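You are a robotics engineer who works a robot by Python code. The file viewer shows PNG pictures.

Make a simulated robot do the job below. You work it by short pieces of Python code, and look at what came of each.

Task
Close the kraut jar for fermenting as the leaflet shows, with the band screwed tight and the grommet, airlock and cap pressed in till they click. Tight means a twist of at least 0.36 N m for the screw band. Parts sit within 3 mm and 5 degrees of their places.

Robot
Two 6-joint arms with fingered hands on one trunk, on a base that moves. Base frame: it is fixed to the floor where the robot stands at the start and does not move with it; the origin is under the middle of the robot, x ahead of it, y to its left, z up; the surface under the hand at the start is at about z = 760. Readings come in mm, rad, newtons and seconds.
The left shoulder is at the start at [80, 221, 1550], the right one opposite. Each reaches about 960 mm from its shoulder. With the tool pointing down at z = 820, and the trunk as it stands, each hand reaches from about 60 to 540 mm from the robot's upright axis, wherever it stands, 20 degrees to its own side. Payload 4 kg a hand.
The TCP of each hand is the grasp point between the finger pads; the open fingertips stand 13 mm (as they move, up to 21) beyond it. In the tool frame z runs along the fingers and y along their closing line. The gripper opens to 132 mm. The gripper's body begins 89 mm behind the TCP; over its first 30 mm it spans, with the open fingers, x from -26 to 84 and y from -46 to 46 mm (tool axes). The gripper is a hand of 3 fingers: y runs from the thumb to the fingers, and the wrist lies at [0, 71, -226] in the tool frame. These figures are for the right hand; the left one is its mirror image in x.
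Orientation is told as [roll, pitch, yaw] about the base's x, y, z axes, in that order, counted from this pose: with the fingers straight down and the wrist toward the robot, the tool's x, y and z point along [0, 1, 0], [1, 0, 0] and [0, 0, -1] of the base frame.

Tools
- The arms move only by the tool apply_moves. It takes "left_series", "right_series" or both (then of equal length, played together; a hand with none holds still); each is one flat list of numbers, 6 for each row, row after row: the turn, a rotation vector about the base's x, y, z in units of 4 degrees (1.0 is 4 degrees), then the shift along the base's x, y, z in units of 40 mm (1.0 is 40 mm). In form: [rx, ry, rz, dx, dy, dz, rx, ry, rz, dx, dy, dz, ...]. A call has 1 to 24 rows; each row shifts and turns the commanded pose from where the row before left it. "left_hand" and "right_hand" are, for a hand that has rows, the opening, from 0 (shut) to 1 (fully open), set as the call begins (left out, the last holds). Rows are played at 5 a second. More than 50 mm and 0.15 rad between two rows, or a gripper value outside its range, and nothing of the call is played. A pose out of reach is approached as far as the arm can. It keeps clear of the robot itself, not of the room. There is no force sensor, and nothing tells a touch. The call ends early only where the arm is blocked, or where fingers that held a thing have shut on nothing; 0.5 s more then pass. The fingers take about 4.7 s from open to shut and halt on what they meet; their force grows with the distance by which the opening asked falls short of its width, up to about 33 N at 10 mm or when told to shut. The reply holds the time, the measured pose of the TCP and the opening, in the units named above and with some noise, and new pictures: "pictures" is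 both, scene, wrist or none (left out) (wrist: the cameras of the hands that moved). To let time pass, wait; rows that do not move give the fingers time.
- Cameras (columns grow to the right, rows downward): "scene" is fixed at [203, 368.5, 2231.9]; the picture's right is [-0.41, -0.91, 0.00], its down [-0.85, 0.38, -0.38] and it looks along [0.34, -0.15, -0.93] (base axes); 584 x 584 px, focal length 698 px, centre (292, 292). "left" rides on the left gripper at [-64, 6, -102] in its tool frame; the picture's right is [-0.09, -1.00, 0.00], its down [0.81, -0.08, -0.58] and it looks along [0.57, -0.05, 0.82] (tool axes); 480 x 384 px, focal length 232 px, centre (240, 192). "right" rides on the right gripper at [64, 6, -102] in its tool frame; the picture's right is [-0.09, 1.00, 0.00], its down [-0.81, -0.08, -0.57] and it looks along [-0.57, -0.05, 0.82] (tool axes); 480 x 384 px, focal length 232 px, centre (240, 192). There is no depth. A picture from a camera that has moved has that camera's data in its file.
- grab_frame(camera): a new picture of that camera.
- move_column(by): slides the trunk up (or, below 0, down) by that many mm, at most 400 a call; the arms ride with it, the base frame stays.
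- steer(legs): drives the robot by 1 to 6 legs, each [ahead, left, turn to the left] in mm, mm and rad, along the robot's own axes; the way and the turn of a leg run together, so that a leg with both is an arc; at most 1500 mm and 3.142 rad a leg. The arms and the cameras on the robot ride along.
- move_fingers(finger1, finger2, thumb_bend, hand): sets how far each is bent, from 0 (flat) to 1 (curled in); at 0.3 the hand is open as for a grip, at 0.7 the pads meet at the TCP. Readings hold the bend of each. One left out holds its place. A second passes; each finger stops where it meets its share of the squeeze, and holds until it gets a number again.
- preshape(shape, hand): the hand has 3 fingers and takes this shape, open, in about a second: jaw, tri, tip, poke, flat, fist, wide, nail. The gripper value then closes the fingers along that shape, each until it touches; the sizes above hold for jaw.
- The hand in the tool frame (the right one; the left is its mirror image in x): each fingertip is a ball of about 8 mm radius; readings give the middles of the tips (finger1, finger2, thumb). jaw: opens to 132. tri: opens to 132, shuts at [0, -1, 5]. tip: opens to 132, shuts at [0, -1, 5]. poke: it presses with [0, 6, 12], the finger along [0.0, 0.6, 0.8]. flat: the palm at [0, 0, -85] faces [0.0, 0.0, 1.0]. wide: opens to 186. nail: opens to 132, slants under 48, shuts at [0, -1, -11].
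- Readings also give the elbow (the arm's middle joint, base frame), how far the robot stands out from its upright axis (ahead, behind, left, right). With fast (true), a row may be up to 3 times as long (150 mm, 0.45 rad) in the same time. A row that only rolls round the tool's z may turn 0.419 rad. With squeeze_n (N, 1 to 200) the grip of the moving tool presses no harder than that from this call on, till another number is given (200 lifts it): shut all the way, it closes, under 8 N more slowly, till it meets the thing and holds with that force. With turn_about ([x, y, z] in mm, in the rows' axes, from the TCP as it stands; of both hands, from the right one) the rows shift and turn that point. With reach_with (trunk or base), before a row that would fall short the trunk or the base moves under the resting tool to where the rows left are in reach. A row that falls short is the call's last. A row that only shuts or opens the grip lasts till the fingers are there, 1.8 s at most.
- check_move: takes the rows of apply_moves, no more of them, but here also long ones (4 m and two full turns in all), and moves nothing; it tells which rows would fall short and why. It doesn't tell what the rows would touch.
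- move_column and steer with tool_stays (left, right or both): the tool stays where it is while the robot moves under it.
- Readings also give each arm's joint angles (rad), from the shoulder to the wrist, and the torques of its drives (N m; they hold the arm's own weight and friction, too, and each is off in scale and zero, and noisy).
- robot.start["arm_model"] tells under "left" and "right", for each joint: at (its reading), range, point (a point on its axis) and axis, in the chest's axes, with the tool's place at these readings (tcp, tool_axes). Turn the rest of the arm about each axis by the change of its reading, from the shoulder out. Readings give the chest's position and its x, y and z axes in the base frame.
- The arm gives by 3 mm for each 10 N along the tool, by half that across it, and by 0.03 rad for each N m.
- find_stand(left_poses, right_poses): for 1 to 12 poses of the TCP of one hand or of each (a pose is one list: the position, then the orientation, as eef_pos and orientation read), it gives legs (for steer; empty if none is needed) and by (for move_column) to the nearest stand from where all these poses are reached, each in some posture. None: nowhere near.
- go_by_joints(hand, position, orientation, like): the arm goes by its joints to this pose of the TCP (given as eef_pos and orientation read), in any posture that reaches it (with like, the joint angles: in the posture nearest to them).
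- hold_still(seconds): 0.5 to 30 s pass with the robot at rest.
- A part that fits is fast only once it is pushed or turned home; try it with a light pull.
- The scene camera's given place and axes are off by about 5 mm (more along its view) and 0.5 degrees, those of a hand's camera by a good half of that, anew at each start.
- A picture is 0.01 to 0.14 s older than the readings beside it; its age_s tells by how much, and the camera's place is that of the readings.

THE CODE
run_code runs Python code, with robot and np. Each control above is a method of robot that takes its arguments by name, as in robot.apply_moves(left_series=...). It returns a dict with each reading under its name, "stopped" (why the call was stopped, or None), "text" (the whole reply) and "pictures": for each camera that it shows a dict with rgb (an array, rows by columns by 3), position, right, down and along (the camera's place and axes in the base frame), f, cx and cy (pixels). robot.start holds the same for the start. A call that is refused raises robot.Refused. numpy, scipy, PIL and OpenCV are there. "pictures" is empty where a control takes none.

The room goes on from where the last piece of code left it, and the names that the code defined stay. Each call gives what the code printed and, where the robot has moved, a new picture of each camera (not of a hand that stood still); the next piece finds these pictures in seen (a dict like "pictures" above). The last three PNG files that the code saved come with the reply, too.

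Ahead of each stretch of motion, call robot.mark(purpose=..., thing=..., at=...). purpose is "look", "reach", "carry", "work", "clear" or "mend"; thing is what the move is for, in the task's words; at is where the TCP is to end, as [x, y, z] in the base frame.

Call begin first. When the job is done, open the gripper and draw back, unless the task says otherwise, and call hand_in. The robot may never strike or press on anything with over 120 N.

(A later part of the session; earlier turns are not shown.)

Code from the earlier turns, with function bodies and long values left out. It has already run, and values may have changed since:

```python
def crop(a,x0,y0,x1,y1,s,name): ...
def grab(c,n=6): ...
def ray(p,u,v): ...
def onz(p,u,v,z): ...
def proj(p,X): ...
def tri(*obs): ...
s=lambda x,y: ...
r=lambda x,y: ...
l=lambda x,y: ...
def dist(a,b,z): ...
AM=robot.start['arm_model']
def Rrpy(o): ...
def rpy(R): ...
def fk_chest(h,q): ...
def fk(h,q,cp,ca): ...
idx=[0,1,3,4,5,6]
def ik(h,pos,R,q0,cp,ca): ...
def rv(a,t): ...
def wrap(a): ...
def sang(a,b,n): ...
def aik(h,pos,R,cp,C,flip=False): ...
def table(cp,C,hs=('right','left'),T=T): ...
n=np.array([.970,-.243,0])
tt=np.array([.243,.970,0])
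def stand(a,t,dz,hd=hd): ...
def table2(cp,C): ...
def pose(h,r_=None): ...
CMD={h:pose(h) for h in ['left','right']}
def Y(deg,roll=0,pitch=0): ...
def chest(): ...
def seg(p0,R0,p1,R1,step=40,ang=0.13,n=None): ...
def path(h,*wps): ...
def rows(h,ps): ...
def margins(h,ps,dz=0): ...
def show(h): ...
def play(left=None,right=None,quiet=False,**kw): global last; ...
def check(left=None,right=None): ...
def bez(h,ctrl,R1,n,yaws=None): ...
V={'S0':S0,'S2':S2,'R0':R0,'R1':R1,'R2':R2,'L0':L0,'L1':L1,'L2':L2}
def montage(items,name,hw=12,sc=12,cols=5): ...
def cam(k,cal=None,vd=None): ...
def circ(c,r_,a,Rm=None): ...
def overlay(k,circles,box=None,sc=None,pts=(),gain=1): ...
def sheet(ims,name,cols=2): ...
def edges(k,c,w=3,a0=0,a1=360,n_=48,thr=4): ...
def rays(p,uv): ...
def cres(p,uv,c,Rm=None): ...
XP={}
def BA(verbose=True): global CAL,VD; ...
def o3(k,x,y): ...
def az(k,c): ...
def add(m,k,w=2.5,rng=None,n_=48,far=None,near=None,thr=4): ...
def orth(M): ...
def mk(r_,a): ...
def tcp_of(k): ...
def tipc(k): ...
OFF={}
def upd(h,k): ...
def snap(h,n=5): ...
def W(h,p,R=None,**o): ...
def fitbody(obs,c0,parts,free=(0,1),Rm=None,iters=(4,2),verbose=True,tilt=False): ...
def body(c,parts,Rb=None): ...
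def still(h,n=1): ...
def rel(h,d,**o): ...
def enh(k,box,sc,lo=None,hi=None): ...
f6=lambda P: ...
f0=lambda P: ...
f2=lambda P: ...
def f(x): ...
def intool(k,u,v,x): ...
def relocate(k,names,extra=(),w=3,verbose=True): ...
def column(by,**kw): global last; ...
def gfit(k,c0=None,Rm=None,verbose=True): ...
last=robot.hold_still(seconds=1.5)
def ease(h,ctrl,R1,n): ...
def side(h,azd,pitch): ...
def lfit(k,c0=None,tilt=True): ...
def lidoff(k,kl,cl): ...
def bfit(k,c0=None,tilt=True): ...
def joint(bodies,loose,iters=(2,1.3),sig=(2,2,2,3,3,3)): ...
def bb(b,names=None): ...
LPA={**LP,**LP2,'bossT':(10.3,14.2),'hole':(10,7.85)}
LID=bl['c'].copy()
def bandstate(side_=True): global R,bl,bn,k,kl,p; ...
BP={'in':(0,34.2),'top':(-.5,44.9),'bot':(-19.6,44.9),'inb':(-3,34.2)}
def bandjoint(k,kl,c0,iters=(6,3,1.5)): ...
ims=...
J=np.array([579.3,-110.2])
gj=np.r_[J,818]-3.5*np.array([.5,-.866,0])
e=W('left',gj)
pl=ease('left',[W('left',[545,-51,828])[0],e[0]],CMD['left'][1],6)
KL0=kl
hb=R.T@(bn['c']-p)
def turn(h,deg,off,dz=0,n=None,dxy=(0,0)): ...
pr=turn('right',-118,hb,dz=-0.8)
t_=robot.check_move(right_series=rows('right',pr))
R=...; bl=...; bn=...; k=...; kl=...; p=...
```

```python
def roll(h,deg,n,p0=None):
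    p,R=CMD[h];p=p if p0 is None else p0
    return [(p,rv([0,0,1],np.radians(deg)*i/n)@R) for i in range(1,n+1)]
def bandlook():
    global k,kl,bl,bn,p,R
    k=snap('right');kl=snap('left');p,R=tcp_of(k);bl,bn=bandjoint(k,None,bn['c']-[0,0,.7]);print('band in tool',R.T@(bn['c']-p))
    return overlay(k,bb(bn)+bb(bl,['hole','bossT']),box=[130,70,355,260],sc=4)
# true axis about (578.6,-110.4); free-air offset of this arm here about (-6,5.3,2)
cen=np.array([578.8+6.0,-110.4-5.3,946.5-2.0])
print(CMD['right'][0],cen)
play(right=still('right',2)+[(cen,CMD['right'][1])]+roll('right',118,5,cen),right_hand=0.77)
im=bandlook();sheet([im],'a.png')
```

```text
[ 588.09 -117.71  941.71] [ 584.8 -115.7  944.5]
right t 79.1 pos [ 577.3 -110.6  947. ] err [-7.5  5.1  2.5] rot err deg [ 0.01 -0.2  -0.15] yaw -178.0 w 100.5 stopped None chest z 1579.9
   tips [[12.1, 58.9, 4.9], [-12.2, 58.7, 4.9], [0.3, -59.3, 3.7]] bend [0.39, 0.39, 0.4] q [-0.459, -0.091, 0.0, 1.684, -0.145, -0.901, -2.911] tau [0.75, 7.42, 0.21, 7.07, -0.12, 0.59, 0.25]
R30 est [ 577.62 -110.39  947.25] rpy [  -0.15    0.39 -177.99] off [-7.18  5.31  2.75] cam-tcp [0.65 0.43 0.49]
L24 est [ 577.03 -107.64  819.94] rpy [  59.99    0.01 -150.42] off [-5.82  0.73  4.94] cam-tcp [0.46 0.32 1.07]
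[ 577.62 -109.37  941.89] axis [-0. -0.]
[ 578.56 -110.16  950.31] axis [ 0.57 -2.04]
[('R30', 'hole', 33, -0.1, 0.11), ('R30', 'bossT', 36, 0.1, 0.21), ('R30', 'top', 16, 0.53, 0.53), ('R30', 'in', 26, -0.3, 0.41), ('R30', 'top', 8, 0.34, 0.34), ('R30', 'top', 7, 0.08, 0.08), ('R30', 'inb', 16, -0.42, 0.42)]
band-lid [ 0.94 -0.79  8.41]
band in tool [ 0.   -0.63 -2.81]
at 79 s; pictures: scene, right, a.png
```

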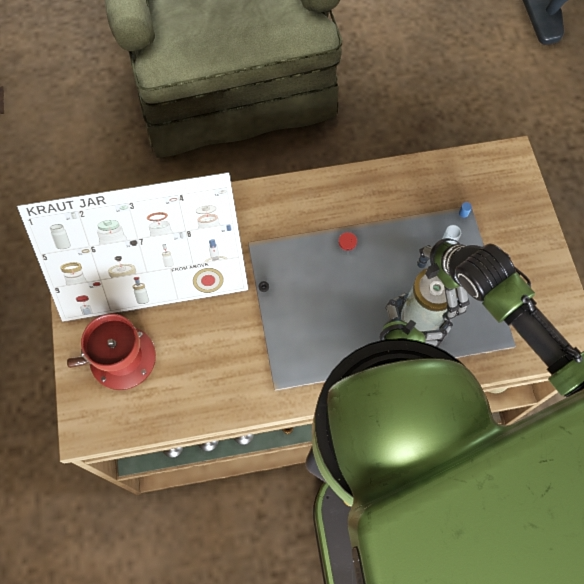

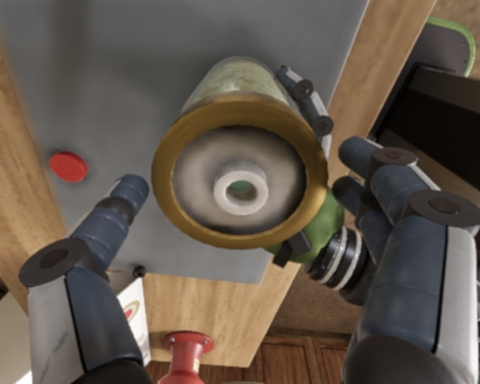

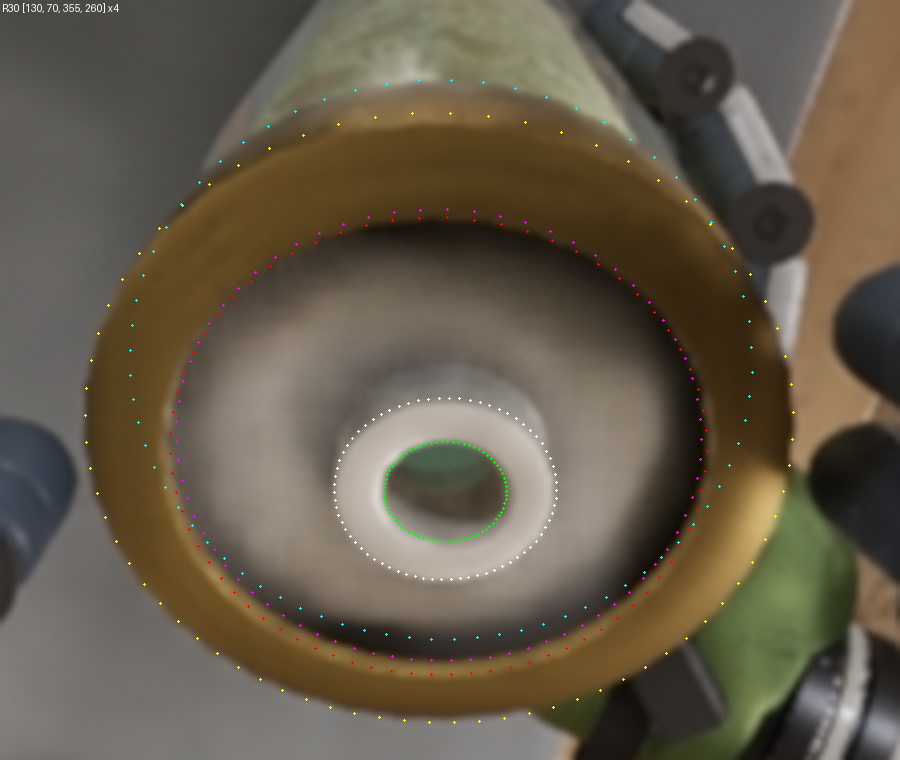

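```python
def stroke(d=(0,0,0),press=2.2,sq=16,deg=118,n=8):
    if np.any(d): play(right=rel('right',d,n=1)*4,right_hand=0.4,squeeze_n=sq,quiet=True)
    else: play(right=still('right',1),right_hand=0.4,squeeze_n=sq,quiet=True)
    show('right')
    p0=CMD['right'][0]-[0,0,press];R1=rv([0,0,1],np.radians(-7))@CMD['right'][1]
    ps=[(p0,R1)]+[(p0,rv([0,0,1],np.radians(-(deg-7))*i/n)@R1) for i in range(1,n+1)]
    play(right=ps);show('left')
stroke((1,0.3,0))
sheet([bandlook()],'a.png')
```

```text
right t 80.5 pos [ 577.6 -110.2  946.9] err [-8.2  5.2  2.4] rot err deg [ 0.06  0.03 -0.15] yaw -178.0 w 80.3 stopped None chest z 1579.9
   tips [[12.3, 49.1, 4.9], [-11.7, 49.3, 4.3], [-0.2, -49.8, 4.4]] bend [0.45, 0.45, 0.47] q [-0.461, -0.089, 0.0, 1.682, -0.145, -0.904, -2.911] tau [0.83, 7.76, -0.43, 5.86, -0.11, 0.14, 0.29]
right t 82.9 pos [ 578.4 -110.4  944.1] err [-7.4  5.   1.8] rot err deg [0.1  0.14 0.1 ] yaw 64.3 w 80.6 stopped None chest z 1579.9
   tips [[12.3, 49.1, 4.9], [-11.7, 49.3, 4.3], [-0.2, -49.8, 4.4]] bend [0.45, 0.45, 0.47] q [-0.555, 0.234, 0.0, 1.293, -0.538, -1.991, -0.916] tau [2.49, 13.15, 0.05, 4.68, -0.65, 0.4, 0.65]
left t 82.9 pos [ 576.9 -107.9  819.4] err [-5.95  0.47  4.4 ] rot err deg [-0.1   0.23 -0.39] yaw -150.5 w 82.3 stopped None chest z 1579.9
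   tips [[-11.8, 50.2, 4.6], [11.5, 49.9, 5.1], [0.2, -51.1, 3.1]] bend [0.44, 0.45, 0.47] q [-0.728, 0.03, 0.0, 0.737, -1.974, -0.691, 0.454] tau [1.07, 7.25, 0.5, 3.48, -0.33, -0.25, -0.01]
R31 est [ 578.52 -110.22  944.12] rpy [-0.05  0.12 64.26] off [-7.28  5.18  1.82] cam-tcp [0.24 0.36 0.03]
L25 est [ 577.16 -107.76  819.96] rpy [  60.      0.01 -150.49] off [-5.69  0.61  4.96] cam-tcp [0.51 0.29 1.12]
[ 577.51 -108.78  940.35] axis [-0. -0.]
[ 578.8  -109.07  946.76] axis [-1.95  2.25]
[('R31', 'hole', 33, -0.11, 0.19), ('R31', 'bossT', 28, 0.18, 0.29), ('R31', 'top', 14, 0.33, 0.33), ('R31', 'in', 23, -0.39, 0.52), ('R31', 'top', 8, 0.13, 0.32), ('R31', 'top', 8, 0.09, 0.1), ('R31', 'inb', 11, -0.67, 0.67)]
band-lid [ 1.29 -0.29  6.42]
band in tool [ 0.27  0.93 -2.63]
at 83 s; pictures: scene, right, a.png
```

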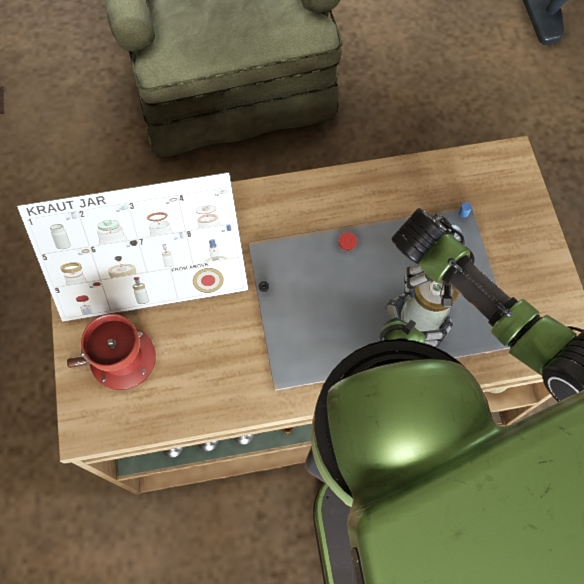

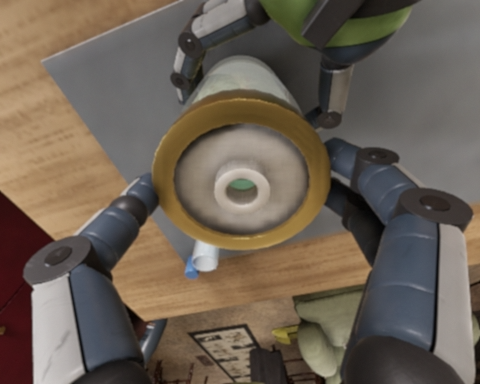

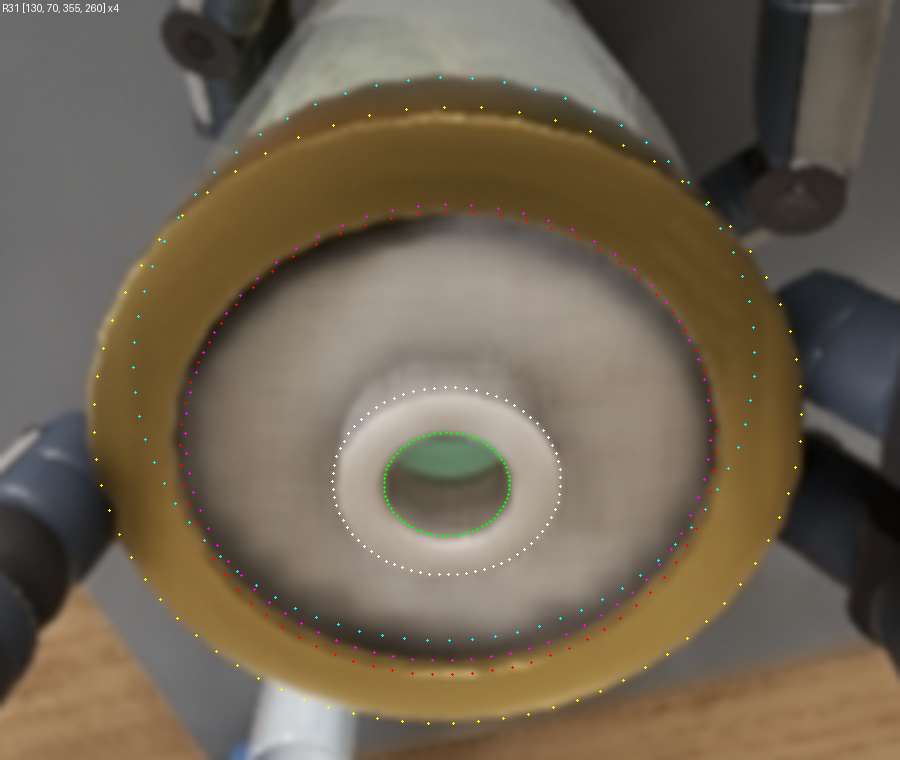

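```python
def back():
    play(right=still('right',2)+roll('right',118,5),right_hand=0.73)
back();im1=bandlook()
stroke(press=2.0,sq=10,n=9)
sheet([im1,bandlook()],'a.png')
```

```text
right t 86.3 pos [ 579.1 -109.6  943.4] err [-6.7  5.8  1.1] rot err deg [ 0.18 -0.25 -0.03] yaw -177.8 w 94.2 stopped None chest z 1579.9
   tips [[11.6, 55.3, 4.3], [-12.2, 55.6, 4.9], [0.3, -57.5, 4.2]] bend [0.41, 0.41, 0.42] q [-0.459, -0.087, 0.0, 1.67, -0.143, -0.89, -2.911] tau [0.32, 7.66, -0.12, 6.84, -0.26, 0.58, 0.29]
R32 est [ 579.23 -110.53  943.32] rpy [  -0.35    0.4  -177.88] off [-6.57  4.87  1.02] cam-tcp [ 0.25 -1.86 -0.16]
L26 est [ 577.04 -107.73  819.93] rpy [  59.99    0.01 -150.41] off [-5.81  0.64  4.93] cam-tcp [0.49 0.33 1.06]
[ 577.57 -111.07  941.06] axis [-0. -0.]
[ 578.51 -111.78  947.41] axis [ 0.65 -2.17]
[('R32', 'hole', 33, -0.11, 0.11), ('R32', 'bossT', 36, 0.1, 0.3), ('R32', 'top', 15, 0.54, 0.54), ('R32', 'in', 23, -0.15, 0.27), ('R32', 'top', 8, 0.7, 0.7), ('R32', 'top', 7, 0.25, 0.35), ('R32', 'inb', 16, -0.62, 0.62)]
band-lid [ 0.94 -0.7   6.36]
band in tool [ 0.26  0.83 -4.17]
right t 87.4 pos [ 579.  -109.5  943.3] err [-6.8  5.9  1. ] rot err deg [ 0.18 -0.25 -0.03] yaw -177.8 w 82.4 stopped None chest z 1579.9
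   tips [[12.4, 50.3, 4.9], [-12.1, 50.9, 5.1], [0.1, -49.0, 3.8]] bend [0.44, 0.44, 0.46] q [-0.459, -0.086, 0.0, 1.67, -0.143, -0.89, -2.911] tau [0.69, 8.11, 0.01, 6.65, -0.29, 0.57, 0.33]
right t 90.5 pos [ 578.  -109.4  942.4] err [-7.8  6.   2.1] rot err deg [ 0.05  0.29 -0.13] yaw 64.1 w 81.9 stopped None chest z 1579.9
   tips [[12.4, 50.3, 4.9], [-11.1, 49.9, 5.0], [-0.5, -49.2, 4.1]] bend [0.45, 0.44, 0.46] q [-0.555, 0.236, 0.0, 1.283, -0.536, -1.99, -0.911] tau [0.47, 16.14, -0.35, 6.81, -0.34, -0.07, 0.29]
left t 90.5 pos [ 577.7 -106.9  819.8] err [-5.15  1.47  4.8 ] rot err deg [-0.1   0.23 -0.27] yaw -150.4 w 82.3 stopped None chest z 1579.9
   tips [[-11.8, 50.2, 4.6], [11.5, 49.9, 5.1], [0.2, -51.1, 3.1]] bend [0.44, 0.45, 0.47] q [-0.73, 0.026, 0.0, 0.742, -1.97, -0.693, 0.45] tau [1.8, 8.04, 0.32, 3.87, -0.23, -0.18, -0.05]
R33 est [ 577.05 -109.7   942.3 ] rpy [ 0.12  0.28 64.14] off [-8.75  5.7   2.  ] cam-tcp [-1.89 -0.6  -0.2 ]
L27 est [ 577.42 -107.15  820.13] rpy [  59.99    0.01 -150.42] off [-5.43  1.22  5.13] cam-tcp [-0.55 -0.49  0.67]
[ 575.61 -109.02  940.38] axis [0. 0.]
[ 577.71 -110.66  946.93] axis [0.67 2.9 ]
[('R33', 'hole', 33, -0.15, 0.17), ('R33', 'bossT', 20, 0.12, 0.29), ('R33', 'top', 6, 0.48, 0.5), ('R33', 'in', 23, -0.12, 0.41), ('R33', 'top', 8, 0.17, 0.47), ('R33', 'inb', 11, -0.16, 0.24)]
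band-lid [ 2.1  -1.64  6.55]
band in tool [-1.72  0.07 -4.74]
at 90 s; pictures: scene, a.png
```

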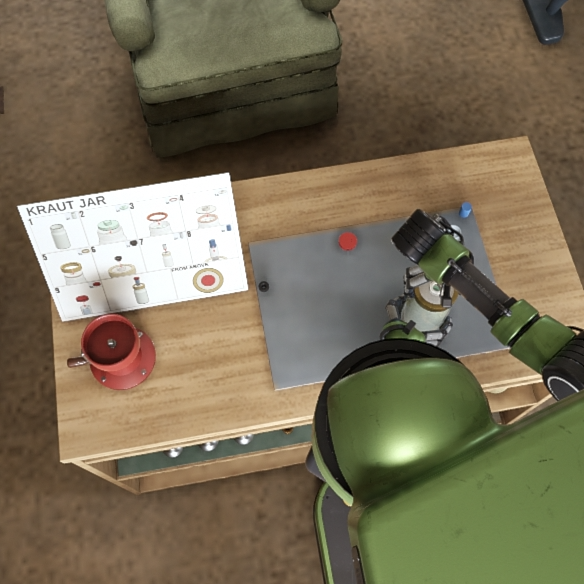

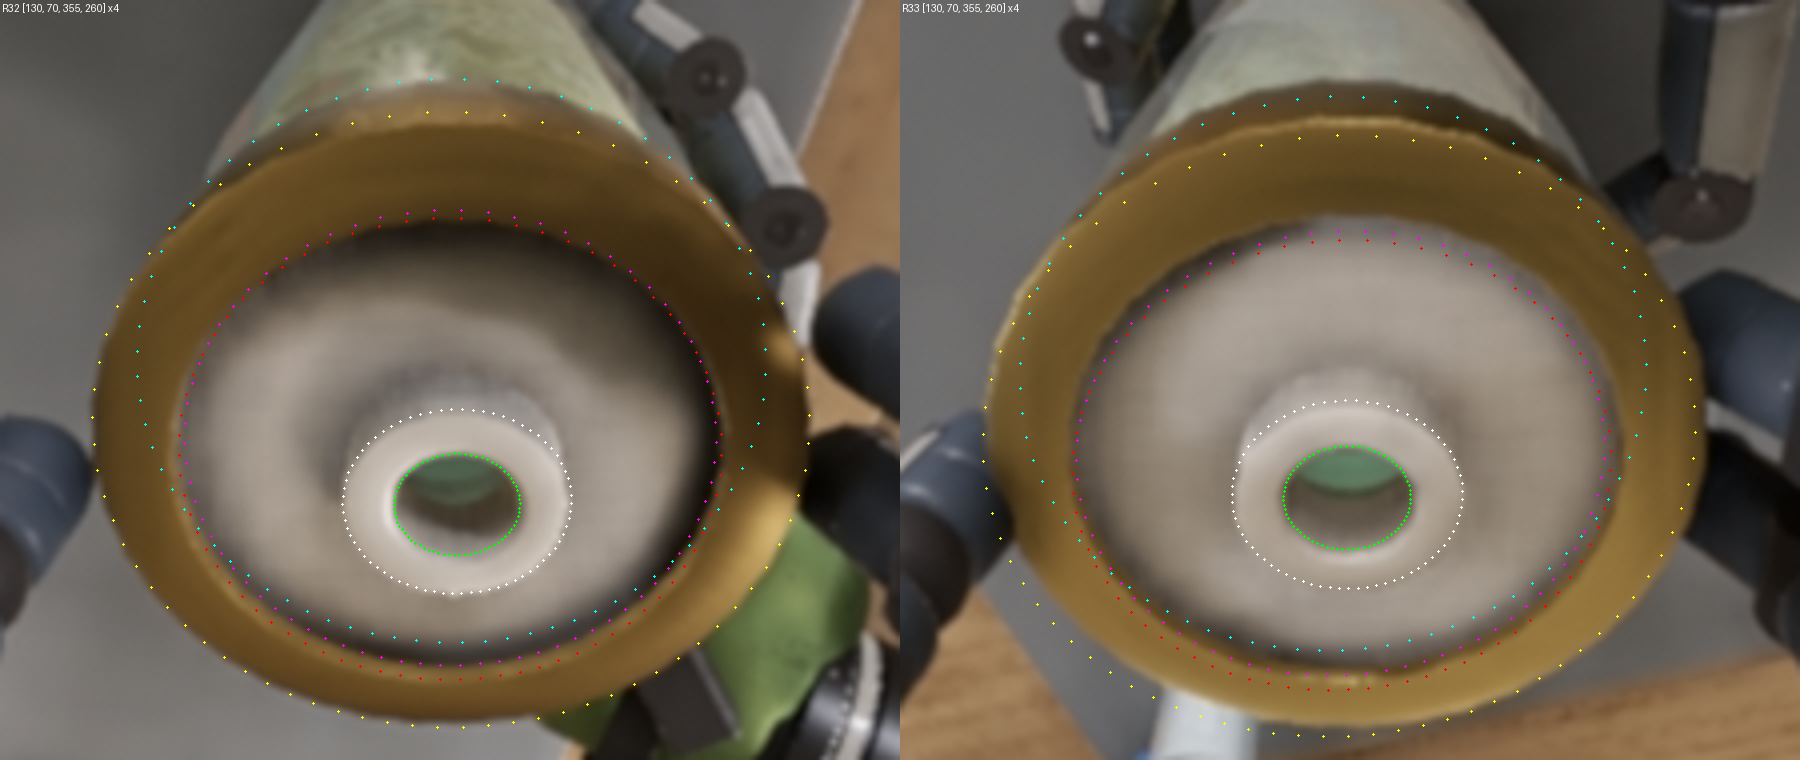

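```python
def bandlook(new=True):
    global k,kl,bl,bn,p,R,LID
    if new: k=snap('right');kl=snap('left')
    p,R=tcp_of(k);c0=p+R@[.3,.8,-3]
    LID=np.r_[c0[:2],LID[2]];bl,bn=bandjoint(k,None,c0,iters=(7,4,2,1.5));print('band in tool',R.T@(bn['c']-p))
    return overlay(k,bb(bn)+bb(bl,['hole','bossT']),box=[130,70,355,260],sc=4)
LID[2]=940.5
bandlook(False)
back();im1=bandlook()
stroke(press=1.5,sq=10,n=10)
sheet([im1,bandlook()],'a.png')
sheet([overlay(k_,[],box=[130,20,360,300],sc=3) for k_ in [KL0,kl]],'b.png',3)
```

```text
[ 575.55 -109.    940.47] axis [0. 0.]
[ 576.09 -109.1   945.91] axis [-2.06  1.34]
[('R33', 'hole', 33, -0.19, 0.19), ('R33', 'bossT', 20, 0.13, 0.25), ('R33', 'top', 16, 0.0, 0.26), ('R33', 'in', 21, -0.24, 0.45), ('R33', 'top', 8, 0.16, 0.51), ('R33', 'top', 8, 0.45, 0.45), ('R33', 'inb', 5, -0.29, 0.29)]
band-lid [ 0.54 -0.09  5.44]
band in tool [ 0.41  0.79 -3.72]
right t 93.5 pos [ 578.8 -109.1  943.9] err [-7.   6.3  3.6] rot err deg [ 0.   -0.02 -0.21] yaw -178.0 w 95.1 stopped None chest z 1579.9
   tips [[11.9, 55.8, 4.8], [-12.8, 56.3, 5.6], [0.2, -57.9, 4.0]] bend [0.41, 0.41, 0.41] q [-0.459, -0.087, 0.0, 1.672, -0.147, -0.892, -2.909] tau [1.43, 7.8, -0.15, 6.52, -0.18, 0.67, 0.26]
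R34 est [ 578.79 -110.45  944.13] rpy [  -0.14    0.31 -177.98] off [-7.01  4.95  3.83] cam-tcp [-0.02 -2.7   0.47]
L28 est [ 577.43 -107.14  820.12] rpy [  59.99    0.01 -150.42] off [-5.42  1.23  5.12] cam-tcp [-0.54 -0.49  0.65]
[ 577.64 -110.65  942.08] axis [-0. -0.]
[ 578.34 -111.67  946.7 ] axis [ 0.24 -1.56]
[('R34', 'hole', 30, -0.15, 0.16), ('R34', 'bossT', 36, 0.06, 0.21), ('R34', 'top', 16, -0.06, 0.17), ('R34', 'in', 23, -0.16, 0.25), ('R34', 'top', 7, 0.07, 0.59), ('R34', 'top', 8, 0.44, 0.46), ('R34', 'inb', 5, 0.81, 0.81)]
band-lid [ 0.7  -1.01  4.63]
band in tool [-0.15  0.42 -2.33]
right t 95.3 pos [ 578.6 -109.9  942.7] err [-7.2  5.5  2.4] rot err deg [ 0.   -0.02 -0.21] yaw -178.0 w 80.9 stopped None chest z 1579.9
   tips [[12.4, 48.6, 4.9], [-12.5, 49.6, 5.0], [0.2, -49.7, 4.1]] bend [0.45, 0.45, 0.46] q [-0.459, -0.089, 0.0, 1.67, -0.147, -0.89, -2.909] tau [1.72, 6.81, -0.44, 6.98, -0.15, 0.25, 0.22]
right t 98.2 pos [ 577.6 -109.6  941. ] err [-8.2  5.8  2.2] rot err deg [-0.15  0.01  1.02] yaw 65.2 w 80.8 stopped None chest z 1580.4
   tips [[12.4, 48.6, 4.9], [-12.5, 49.6, 5.0], [0.2, -49.7, 4.1]] bend [0.45, 0.45, 0.46] q [-0.56, 0.23, 0.0, 1.286, -0.546, -1.976, -0.92] tau [3.43, 14.2, 0.36, 5.48, -1.15, -0.34, 1.1]
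left t 98.2 pos [ 577.9 -106.9  819.8] err [-4.95  1.47  4.8 ] rot err deg [-0.05  0.26 -0.84] yaw -151.0 w 82.2 stopped None chest z 1580.4
   tips [[-11.8, 50.2, 4.6], [11.5, 49.9, 5.1], [0.2, -51.1, 3.1]] bend [0.44, 0.45, 0.47] q [-0.721, 0.026, 0.0, 0.742, -1.99, -0.679, 0.457] tau [1.4, 7.74, 0.44, 3.85, -0.06, -0.21, 0.19]
R35 est [ 577.38 -110.04  940.85] rpy [-0.19  0.32 65.26] off [-8.42  5.36  2.05] cam-tcp [-0.45 -0.87 -0.31]
L29 est [ 577.82 -106.44  820.05] rpy [  59.94    0.05 -151.02] off [-5.03  1.93  5.05] cam-tcp [-0.15  0.91  0.49]
[ 577.36 -109.95  940.68] axis [-0. -0.]
[ 578.31 -110.17  943.75] axis [-1.82  2.25]
[('R35', 'hole', 33, -0.11, 0.2), ('R35', 'bossT', 26, 0.13, 0.43), ('R35', 'top', 13, 0.32, 0.32), ('R35', 'in', 18, -0.2, 0.26), ('R35', 'top', 6, 0.16, 0.39), ('R35', 'top', 8, 0.34, 0.34), ('R35', 'inb', 16, -0.58, 0.58)]
band-lid [ 0.95 -0.22  3.07]
band in tool [-0.93  0.74 -3.06]
at 98 s; pictures: scene, a.png, b.png
```

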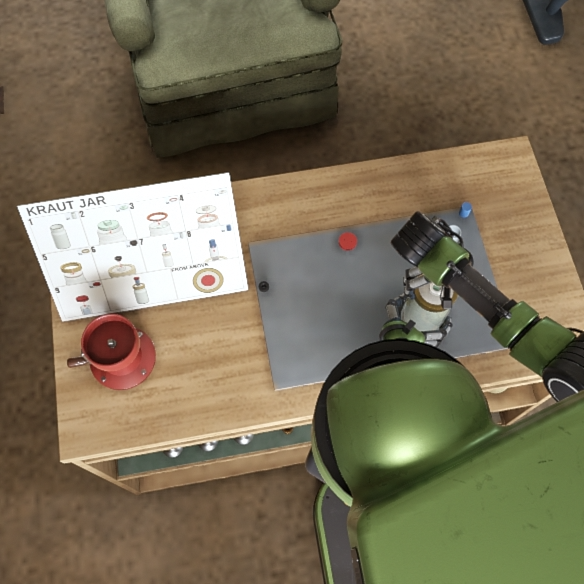

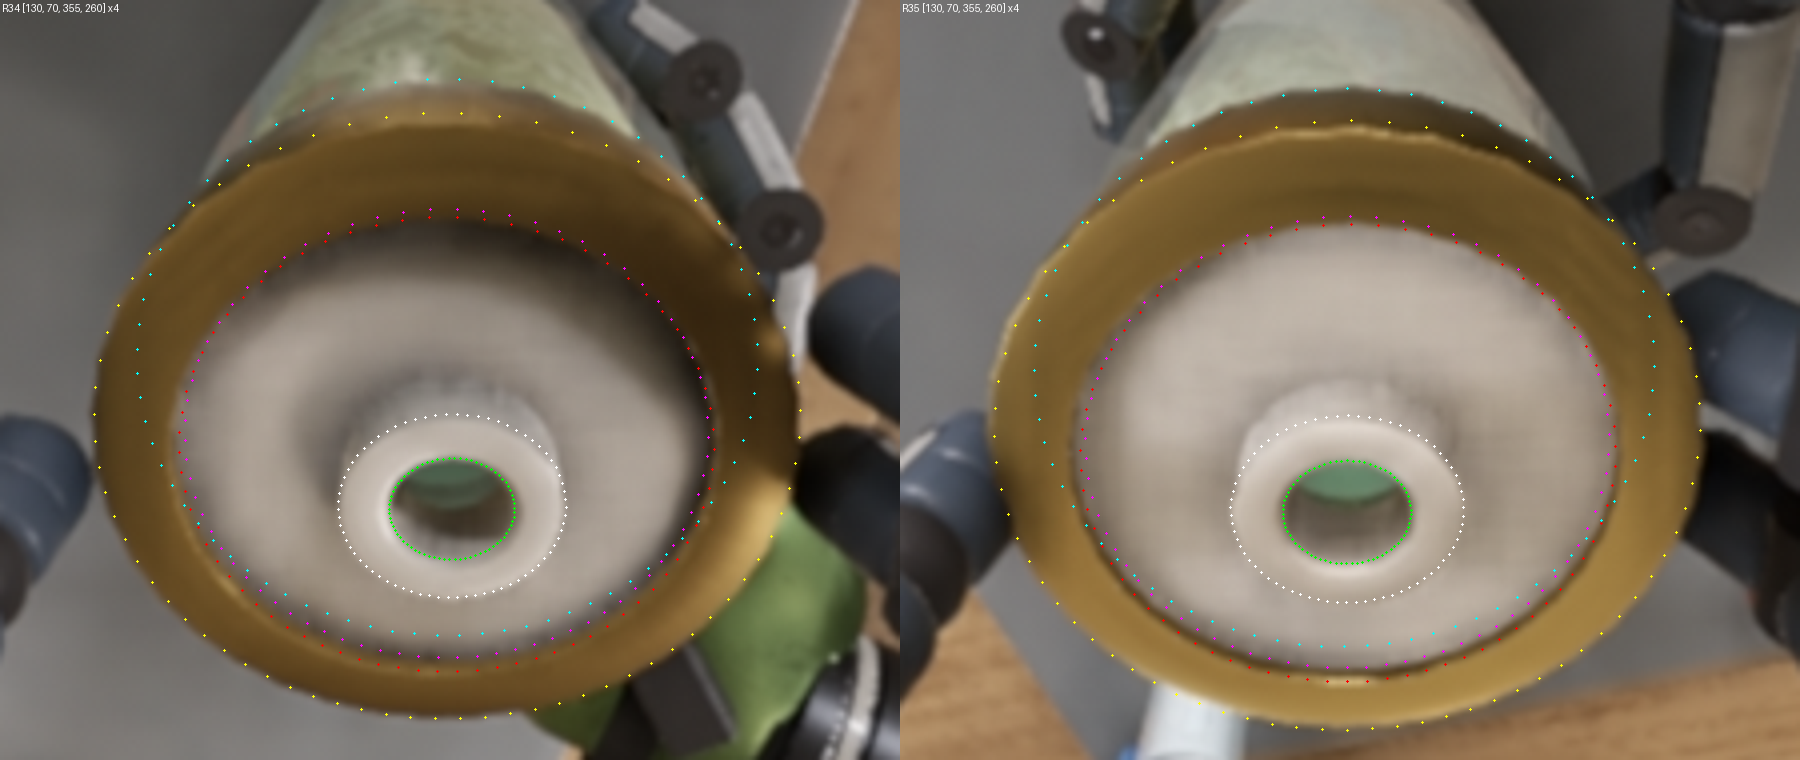

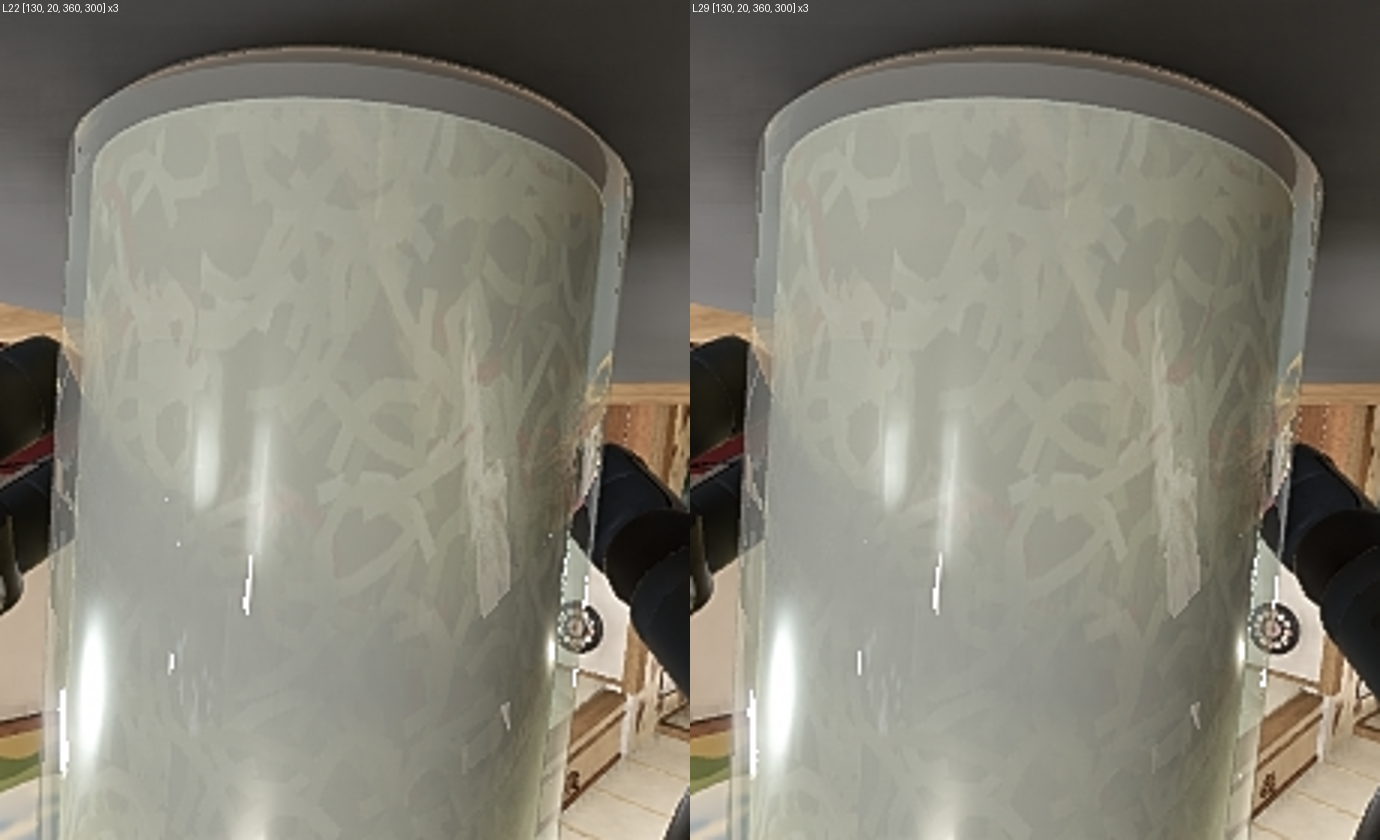

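```python
def jac(h,rd):
    m=AM[h];q=rd[h+'_joint angles'];R=np.eye(3);t=np.zeros(3);L=[]
    for i in idx:
        a=np.array(m['axis'][i]);p=np.array(m['point'][i]);L.append((R@a,R@p+t))
        Ri=rv(a,q[i]-m['at'][i]);t=R@(p-Ri@p)+t;R=R@Ri
    tcp=R@np.array(m['tcp'])+t;C=np.array(rd['chest axes']).T
    return np.array([np.r_[C@np.cross(a,(tcp-p)/1000),C@a] for a,p in L]).T
def wrench(h,rd,ref): return np.linalg.solve(jac(h,rd).T,(np.array(rd[h+'_joint torques'])-np.array(ref[h+'_joint torques']))[idx])
for r_ in ['R29','R31','R33']: print(r_,wrench('right',last,V[r_]['rd']))
# vertical first joint bears no weight: absolute moment about z at the TCP
for r_ in ['R29','R31','R33','R35']: print(r_,np.linalg.solve(jac('right',V[r_]['rd']).T,np.array(V[r_]['rd']['right_joint torques'])[idx]))
for r_ in ['R29','R31','R33','R34']: print('left',r_,wrench('left',last,V[r_]['rd']))
print(last['text'])
```

```text
R29 [ 1.69 -0.19  8.02  0.12  0.26 -0.61]
R31 [-0.38 -0.91  3.91 -0.19  0.1  -0.59]
R33 [ 1.3  -5.07 -3.99  0.09  0.1  -0.78]
R29 [19.16  0.65  4.88 -0.5   3.65 -1.44]
R31 [21.24  1.48  8.95 -0.21  3.79 -1.45]
R33 [19.6   5.6  16.67 -0.51  3.76 -1.25]
R35 [20.95  0.67 12.61 -0.42  3.92 -2.08]
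left R29 [ 3.48 -3.03 -7.45 -0.87 -0.63  0.03]
left R31 [0.55 0.27 1.79 0.12 0.53 0.06]
left R33 [-2.   -0.46  0.08 -0.16 -0.19  0.44]
left R34 [ 0.79  0.12 -2.11 -0.57 -0.08 -0.21]
time_s: 98.2
left_eef_pos: [577.9, -106.9, 819.8]
left_orientation: [1.046, 0.0, -2.635]
left_width: 82.2
left_shape: jaw
left_bend: [0.44, 0.45, 0.47]
left_fingertips: [[-11.8, 50.2, 4.6], [11.5, 49.9, 5.1], [0.2, -51.1, 3.1]]
left_joint angles: [-0.721, 0.026, 0.0, 0.742, -1.99, -0.679, 0.457]
left_joint torques: [1.4, 7.74, 0.44, 3.85, -0.06, -0.21, 0.19]
left_elbow: [301.5, 201.0, 1204.7]
right_eef_pos: [577.6, -109.6, 941.0]
right_orientation: [-0.004, 0.006, 1.138]
right_width: 80.8
right_shape: jaw
right_bend: [0.45, 0.45, 0.46]
right_fingertips: [[12.4, 48.6, 4.9], [-12.5, 49.6, 5.0], [0.2, -49.7, 4.1]]
right_joint angles: [-0.56, 0.23, 0.0, 1.286, -0.546, -1.976, -0.92]
right_joint torques: [3.43, 14.2, 0.36, 5.48, -1.15, -0.34, 1.1]
right_elbow: [284.0, -153.2, 1222.0]
right joints allow a turn about the tool's z of: [0.0, -2.094]
trunk travel left (down, up): [-833.0, 7.0]
robot x, y, heading: [140.3, 50.0, -0.249]
stands out: [530.0, 290.0, 323.0, 319.0]
chest position: [144.1, 46.2, 1580.4]
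chest axes: [[0.9702, -0.2422, -0.0015], [0.2422, 0.9702, -0.0003], [0.0015, 0.0, 1.0]]
at 98 s; pictures: none, as the robot has not moved
```

```python
p0,R0_=CMD['left'];c=p0+3.5*np.array([.5,-.866,0]);pl=[]
for a in (3.5,7):
    Q=rv([0,0,1],np.radians(a));pl.append((c+Q@(p0-c),Q@R0_))
print(margins('left',pl))
play(left=pl,squeeze_n=28);show('right')
for r_ in ['R29','R31','R33']: print(r_,wrench('right',last,V[r_]['rd']))
sheet([bandlook()]+[overlay(kl,[],box=[130,20,360,300],sc=3)],'a.png')
```

```text
[0.3  0.27]
left t 99.0 pos [ 577.1 -109.2  819.6] err [-5.39 -0.6   4.6 ] rot err deg [-0.37  0.18 -2.12] yaw -145.2 w 82.1 stopped None chest z 1579.5
   tips [[-11.8, 50.2, 4.6], [11.5, 49.9, 5.1], [0.2, -51.1, 3.1]] bend [0.44, 0.45, 0.47] q [-0.801, 0.054, 0.0, 0.7, -1.829, -0.805, 0.419] tau [0.71, 6.24, 0.44, 2.11, 0.63, -0.18, 0.04]
right t 99.0 pos [ 578.5 -108.9  941. ] err [-7.3  6.5  2.2] rot err deg [-0.23 -0.02  1.19] yaw 65.4 w 81.0 stopped None chest z 1579.5
   tips [[12.4, 48.6, 4.9], [-12.5, 49.6, 5.0], [0.2, -49.7, 4.1]] bend [0.45, 0.45, 0.46] q [-0.56, 0.23, 0.0, 1.285, -0.548, -1.974, -0.922] tau [1.14, 13.27, 0.11, 5.99, -0.34, -0.14, 0.92]
R29 [-4.23  3.25  9.54  0.3  -1.1  -0.18]
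R31 [-6.31  2.53  5.42 -0.02 -1.26 -0.17]
R33 [-4.62 -1.62 -2.48  0.26 -1.26 -0.36]
R36 est [ 577.98 -110.14  940.61] rpy [-0.26  0.39 65.35] off [-7.82  5.26  1.81] cam-tcp [-1.05 -2.48 -0.78]
L30 est [ 577.04 -108.66  819.62] rpy [  60.2    -0.04 -145.24] off [-5.45 -0.05  4.62] cam-tcp [-0.11  1.09  0.05]
[ 575.82 -110.23  941.89] axis [-0. -0.]
[ 577.43 -110.99  943.62] axis [-2.03  2.01]
[('R36', 'hole', 33, -0.09, 0.12), ('R36', 'bossT', 32, 0.56, 0.61), ('R36', 'top', 13, 0.25, 0.25), ('R36', 'in', 23, -0.19, 0.28), ('R36', 'top', 7, 0.21, 0.52), ('R36', 'top', 8, 0.22, 0.3), ('R36', 'inb', 16, -0.67, 0.67)]
band-lid [ 1.61 -0.76  1.73]
band in tool [ 0.17  0.32 -3.4 ]
at 99 s; pictures: scene, left, a.png
```

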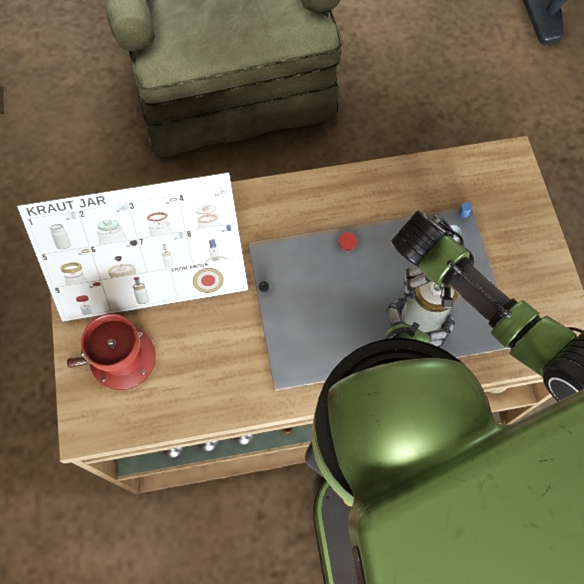

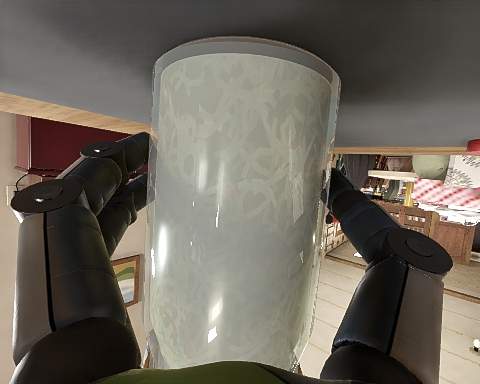

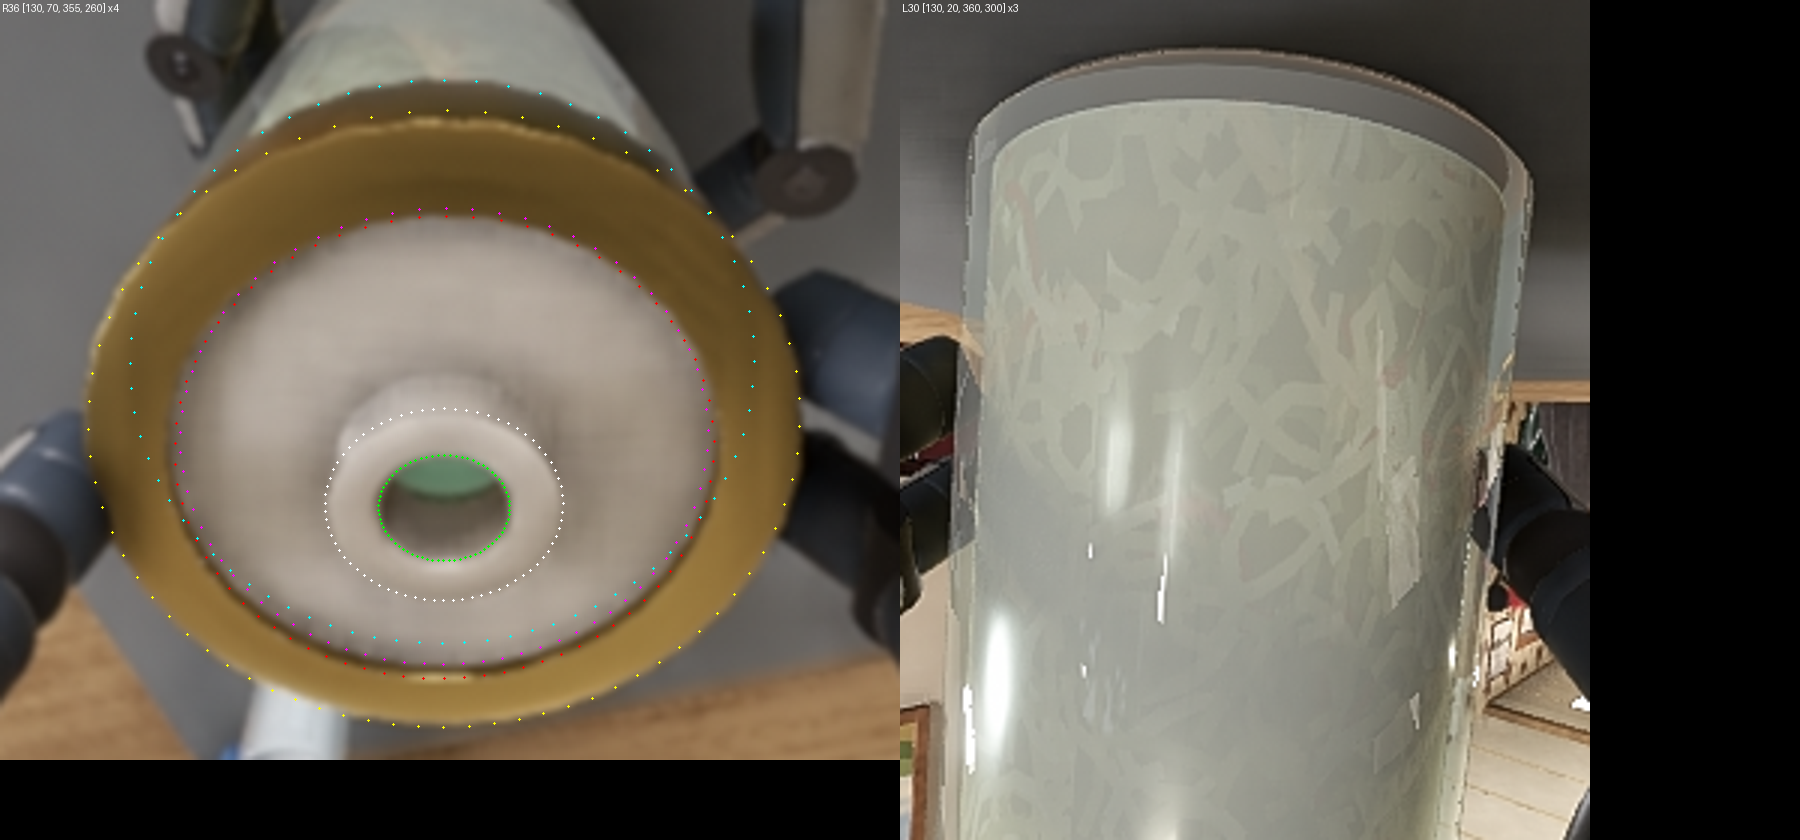

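```python
Lb=onz(cam('L1'),267,169.5,762);Lb2=onz(cam('L0'),124,82,762);print(Lb,Lb2,Lb@n,Lb@tt)
c=cam('S2');d=ray(c,229.2,172.5);Lt=c['position']+d*(Lb@tt-c['position']@tt)/(d@tt);print(Lt,Lt@n)
g0=XP['grom'];print(g0@n,g0@tt)
GR={'top':(0,13),'fb':(-4,13),'hole':(0,5.2),'bot':(-14.5,7.5)}
sheet([overlay(k_,body(g0,GR),sc=14,gain=1.8) for k_ in ['L0','L1','R21','R24','R7','R17']],'a.png',3)
AL={'top':(0,17.8),'bot':(-58,17.8),'wood':(-84,14)}
A0,_=tri((cam('S0'),453.6,231.8),(cam('R0'),310.7,68.7),(cam('L8'),301,243.2),(cam('R6'),84,177));print(A0,_)
sheet([overlay(k_,body(A0,AL),sc=6) for k_ in ['R0','R6','R9','R10','R2','L12']],'b.png',3)
```

```text
[797.19 222.23 762.  ] [797.34 217.86 762.  ] 719.2729003272302 409.2771551811254
[ 3125.85  -361.14 -2546.94] 3119.830180214165
715.4401709430726 369.56034750811136
[ 708.88 -241.95  852.32] [array([-0. , -0.1]), array([0.4, 1.2]), array([-0.1,  0.1]), array([1.5, 0.3])]
at 99 s; pictures: a.png, b.png
```

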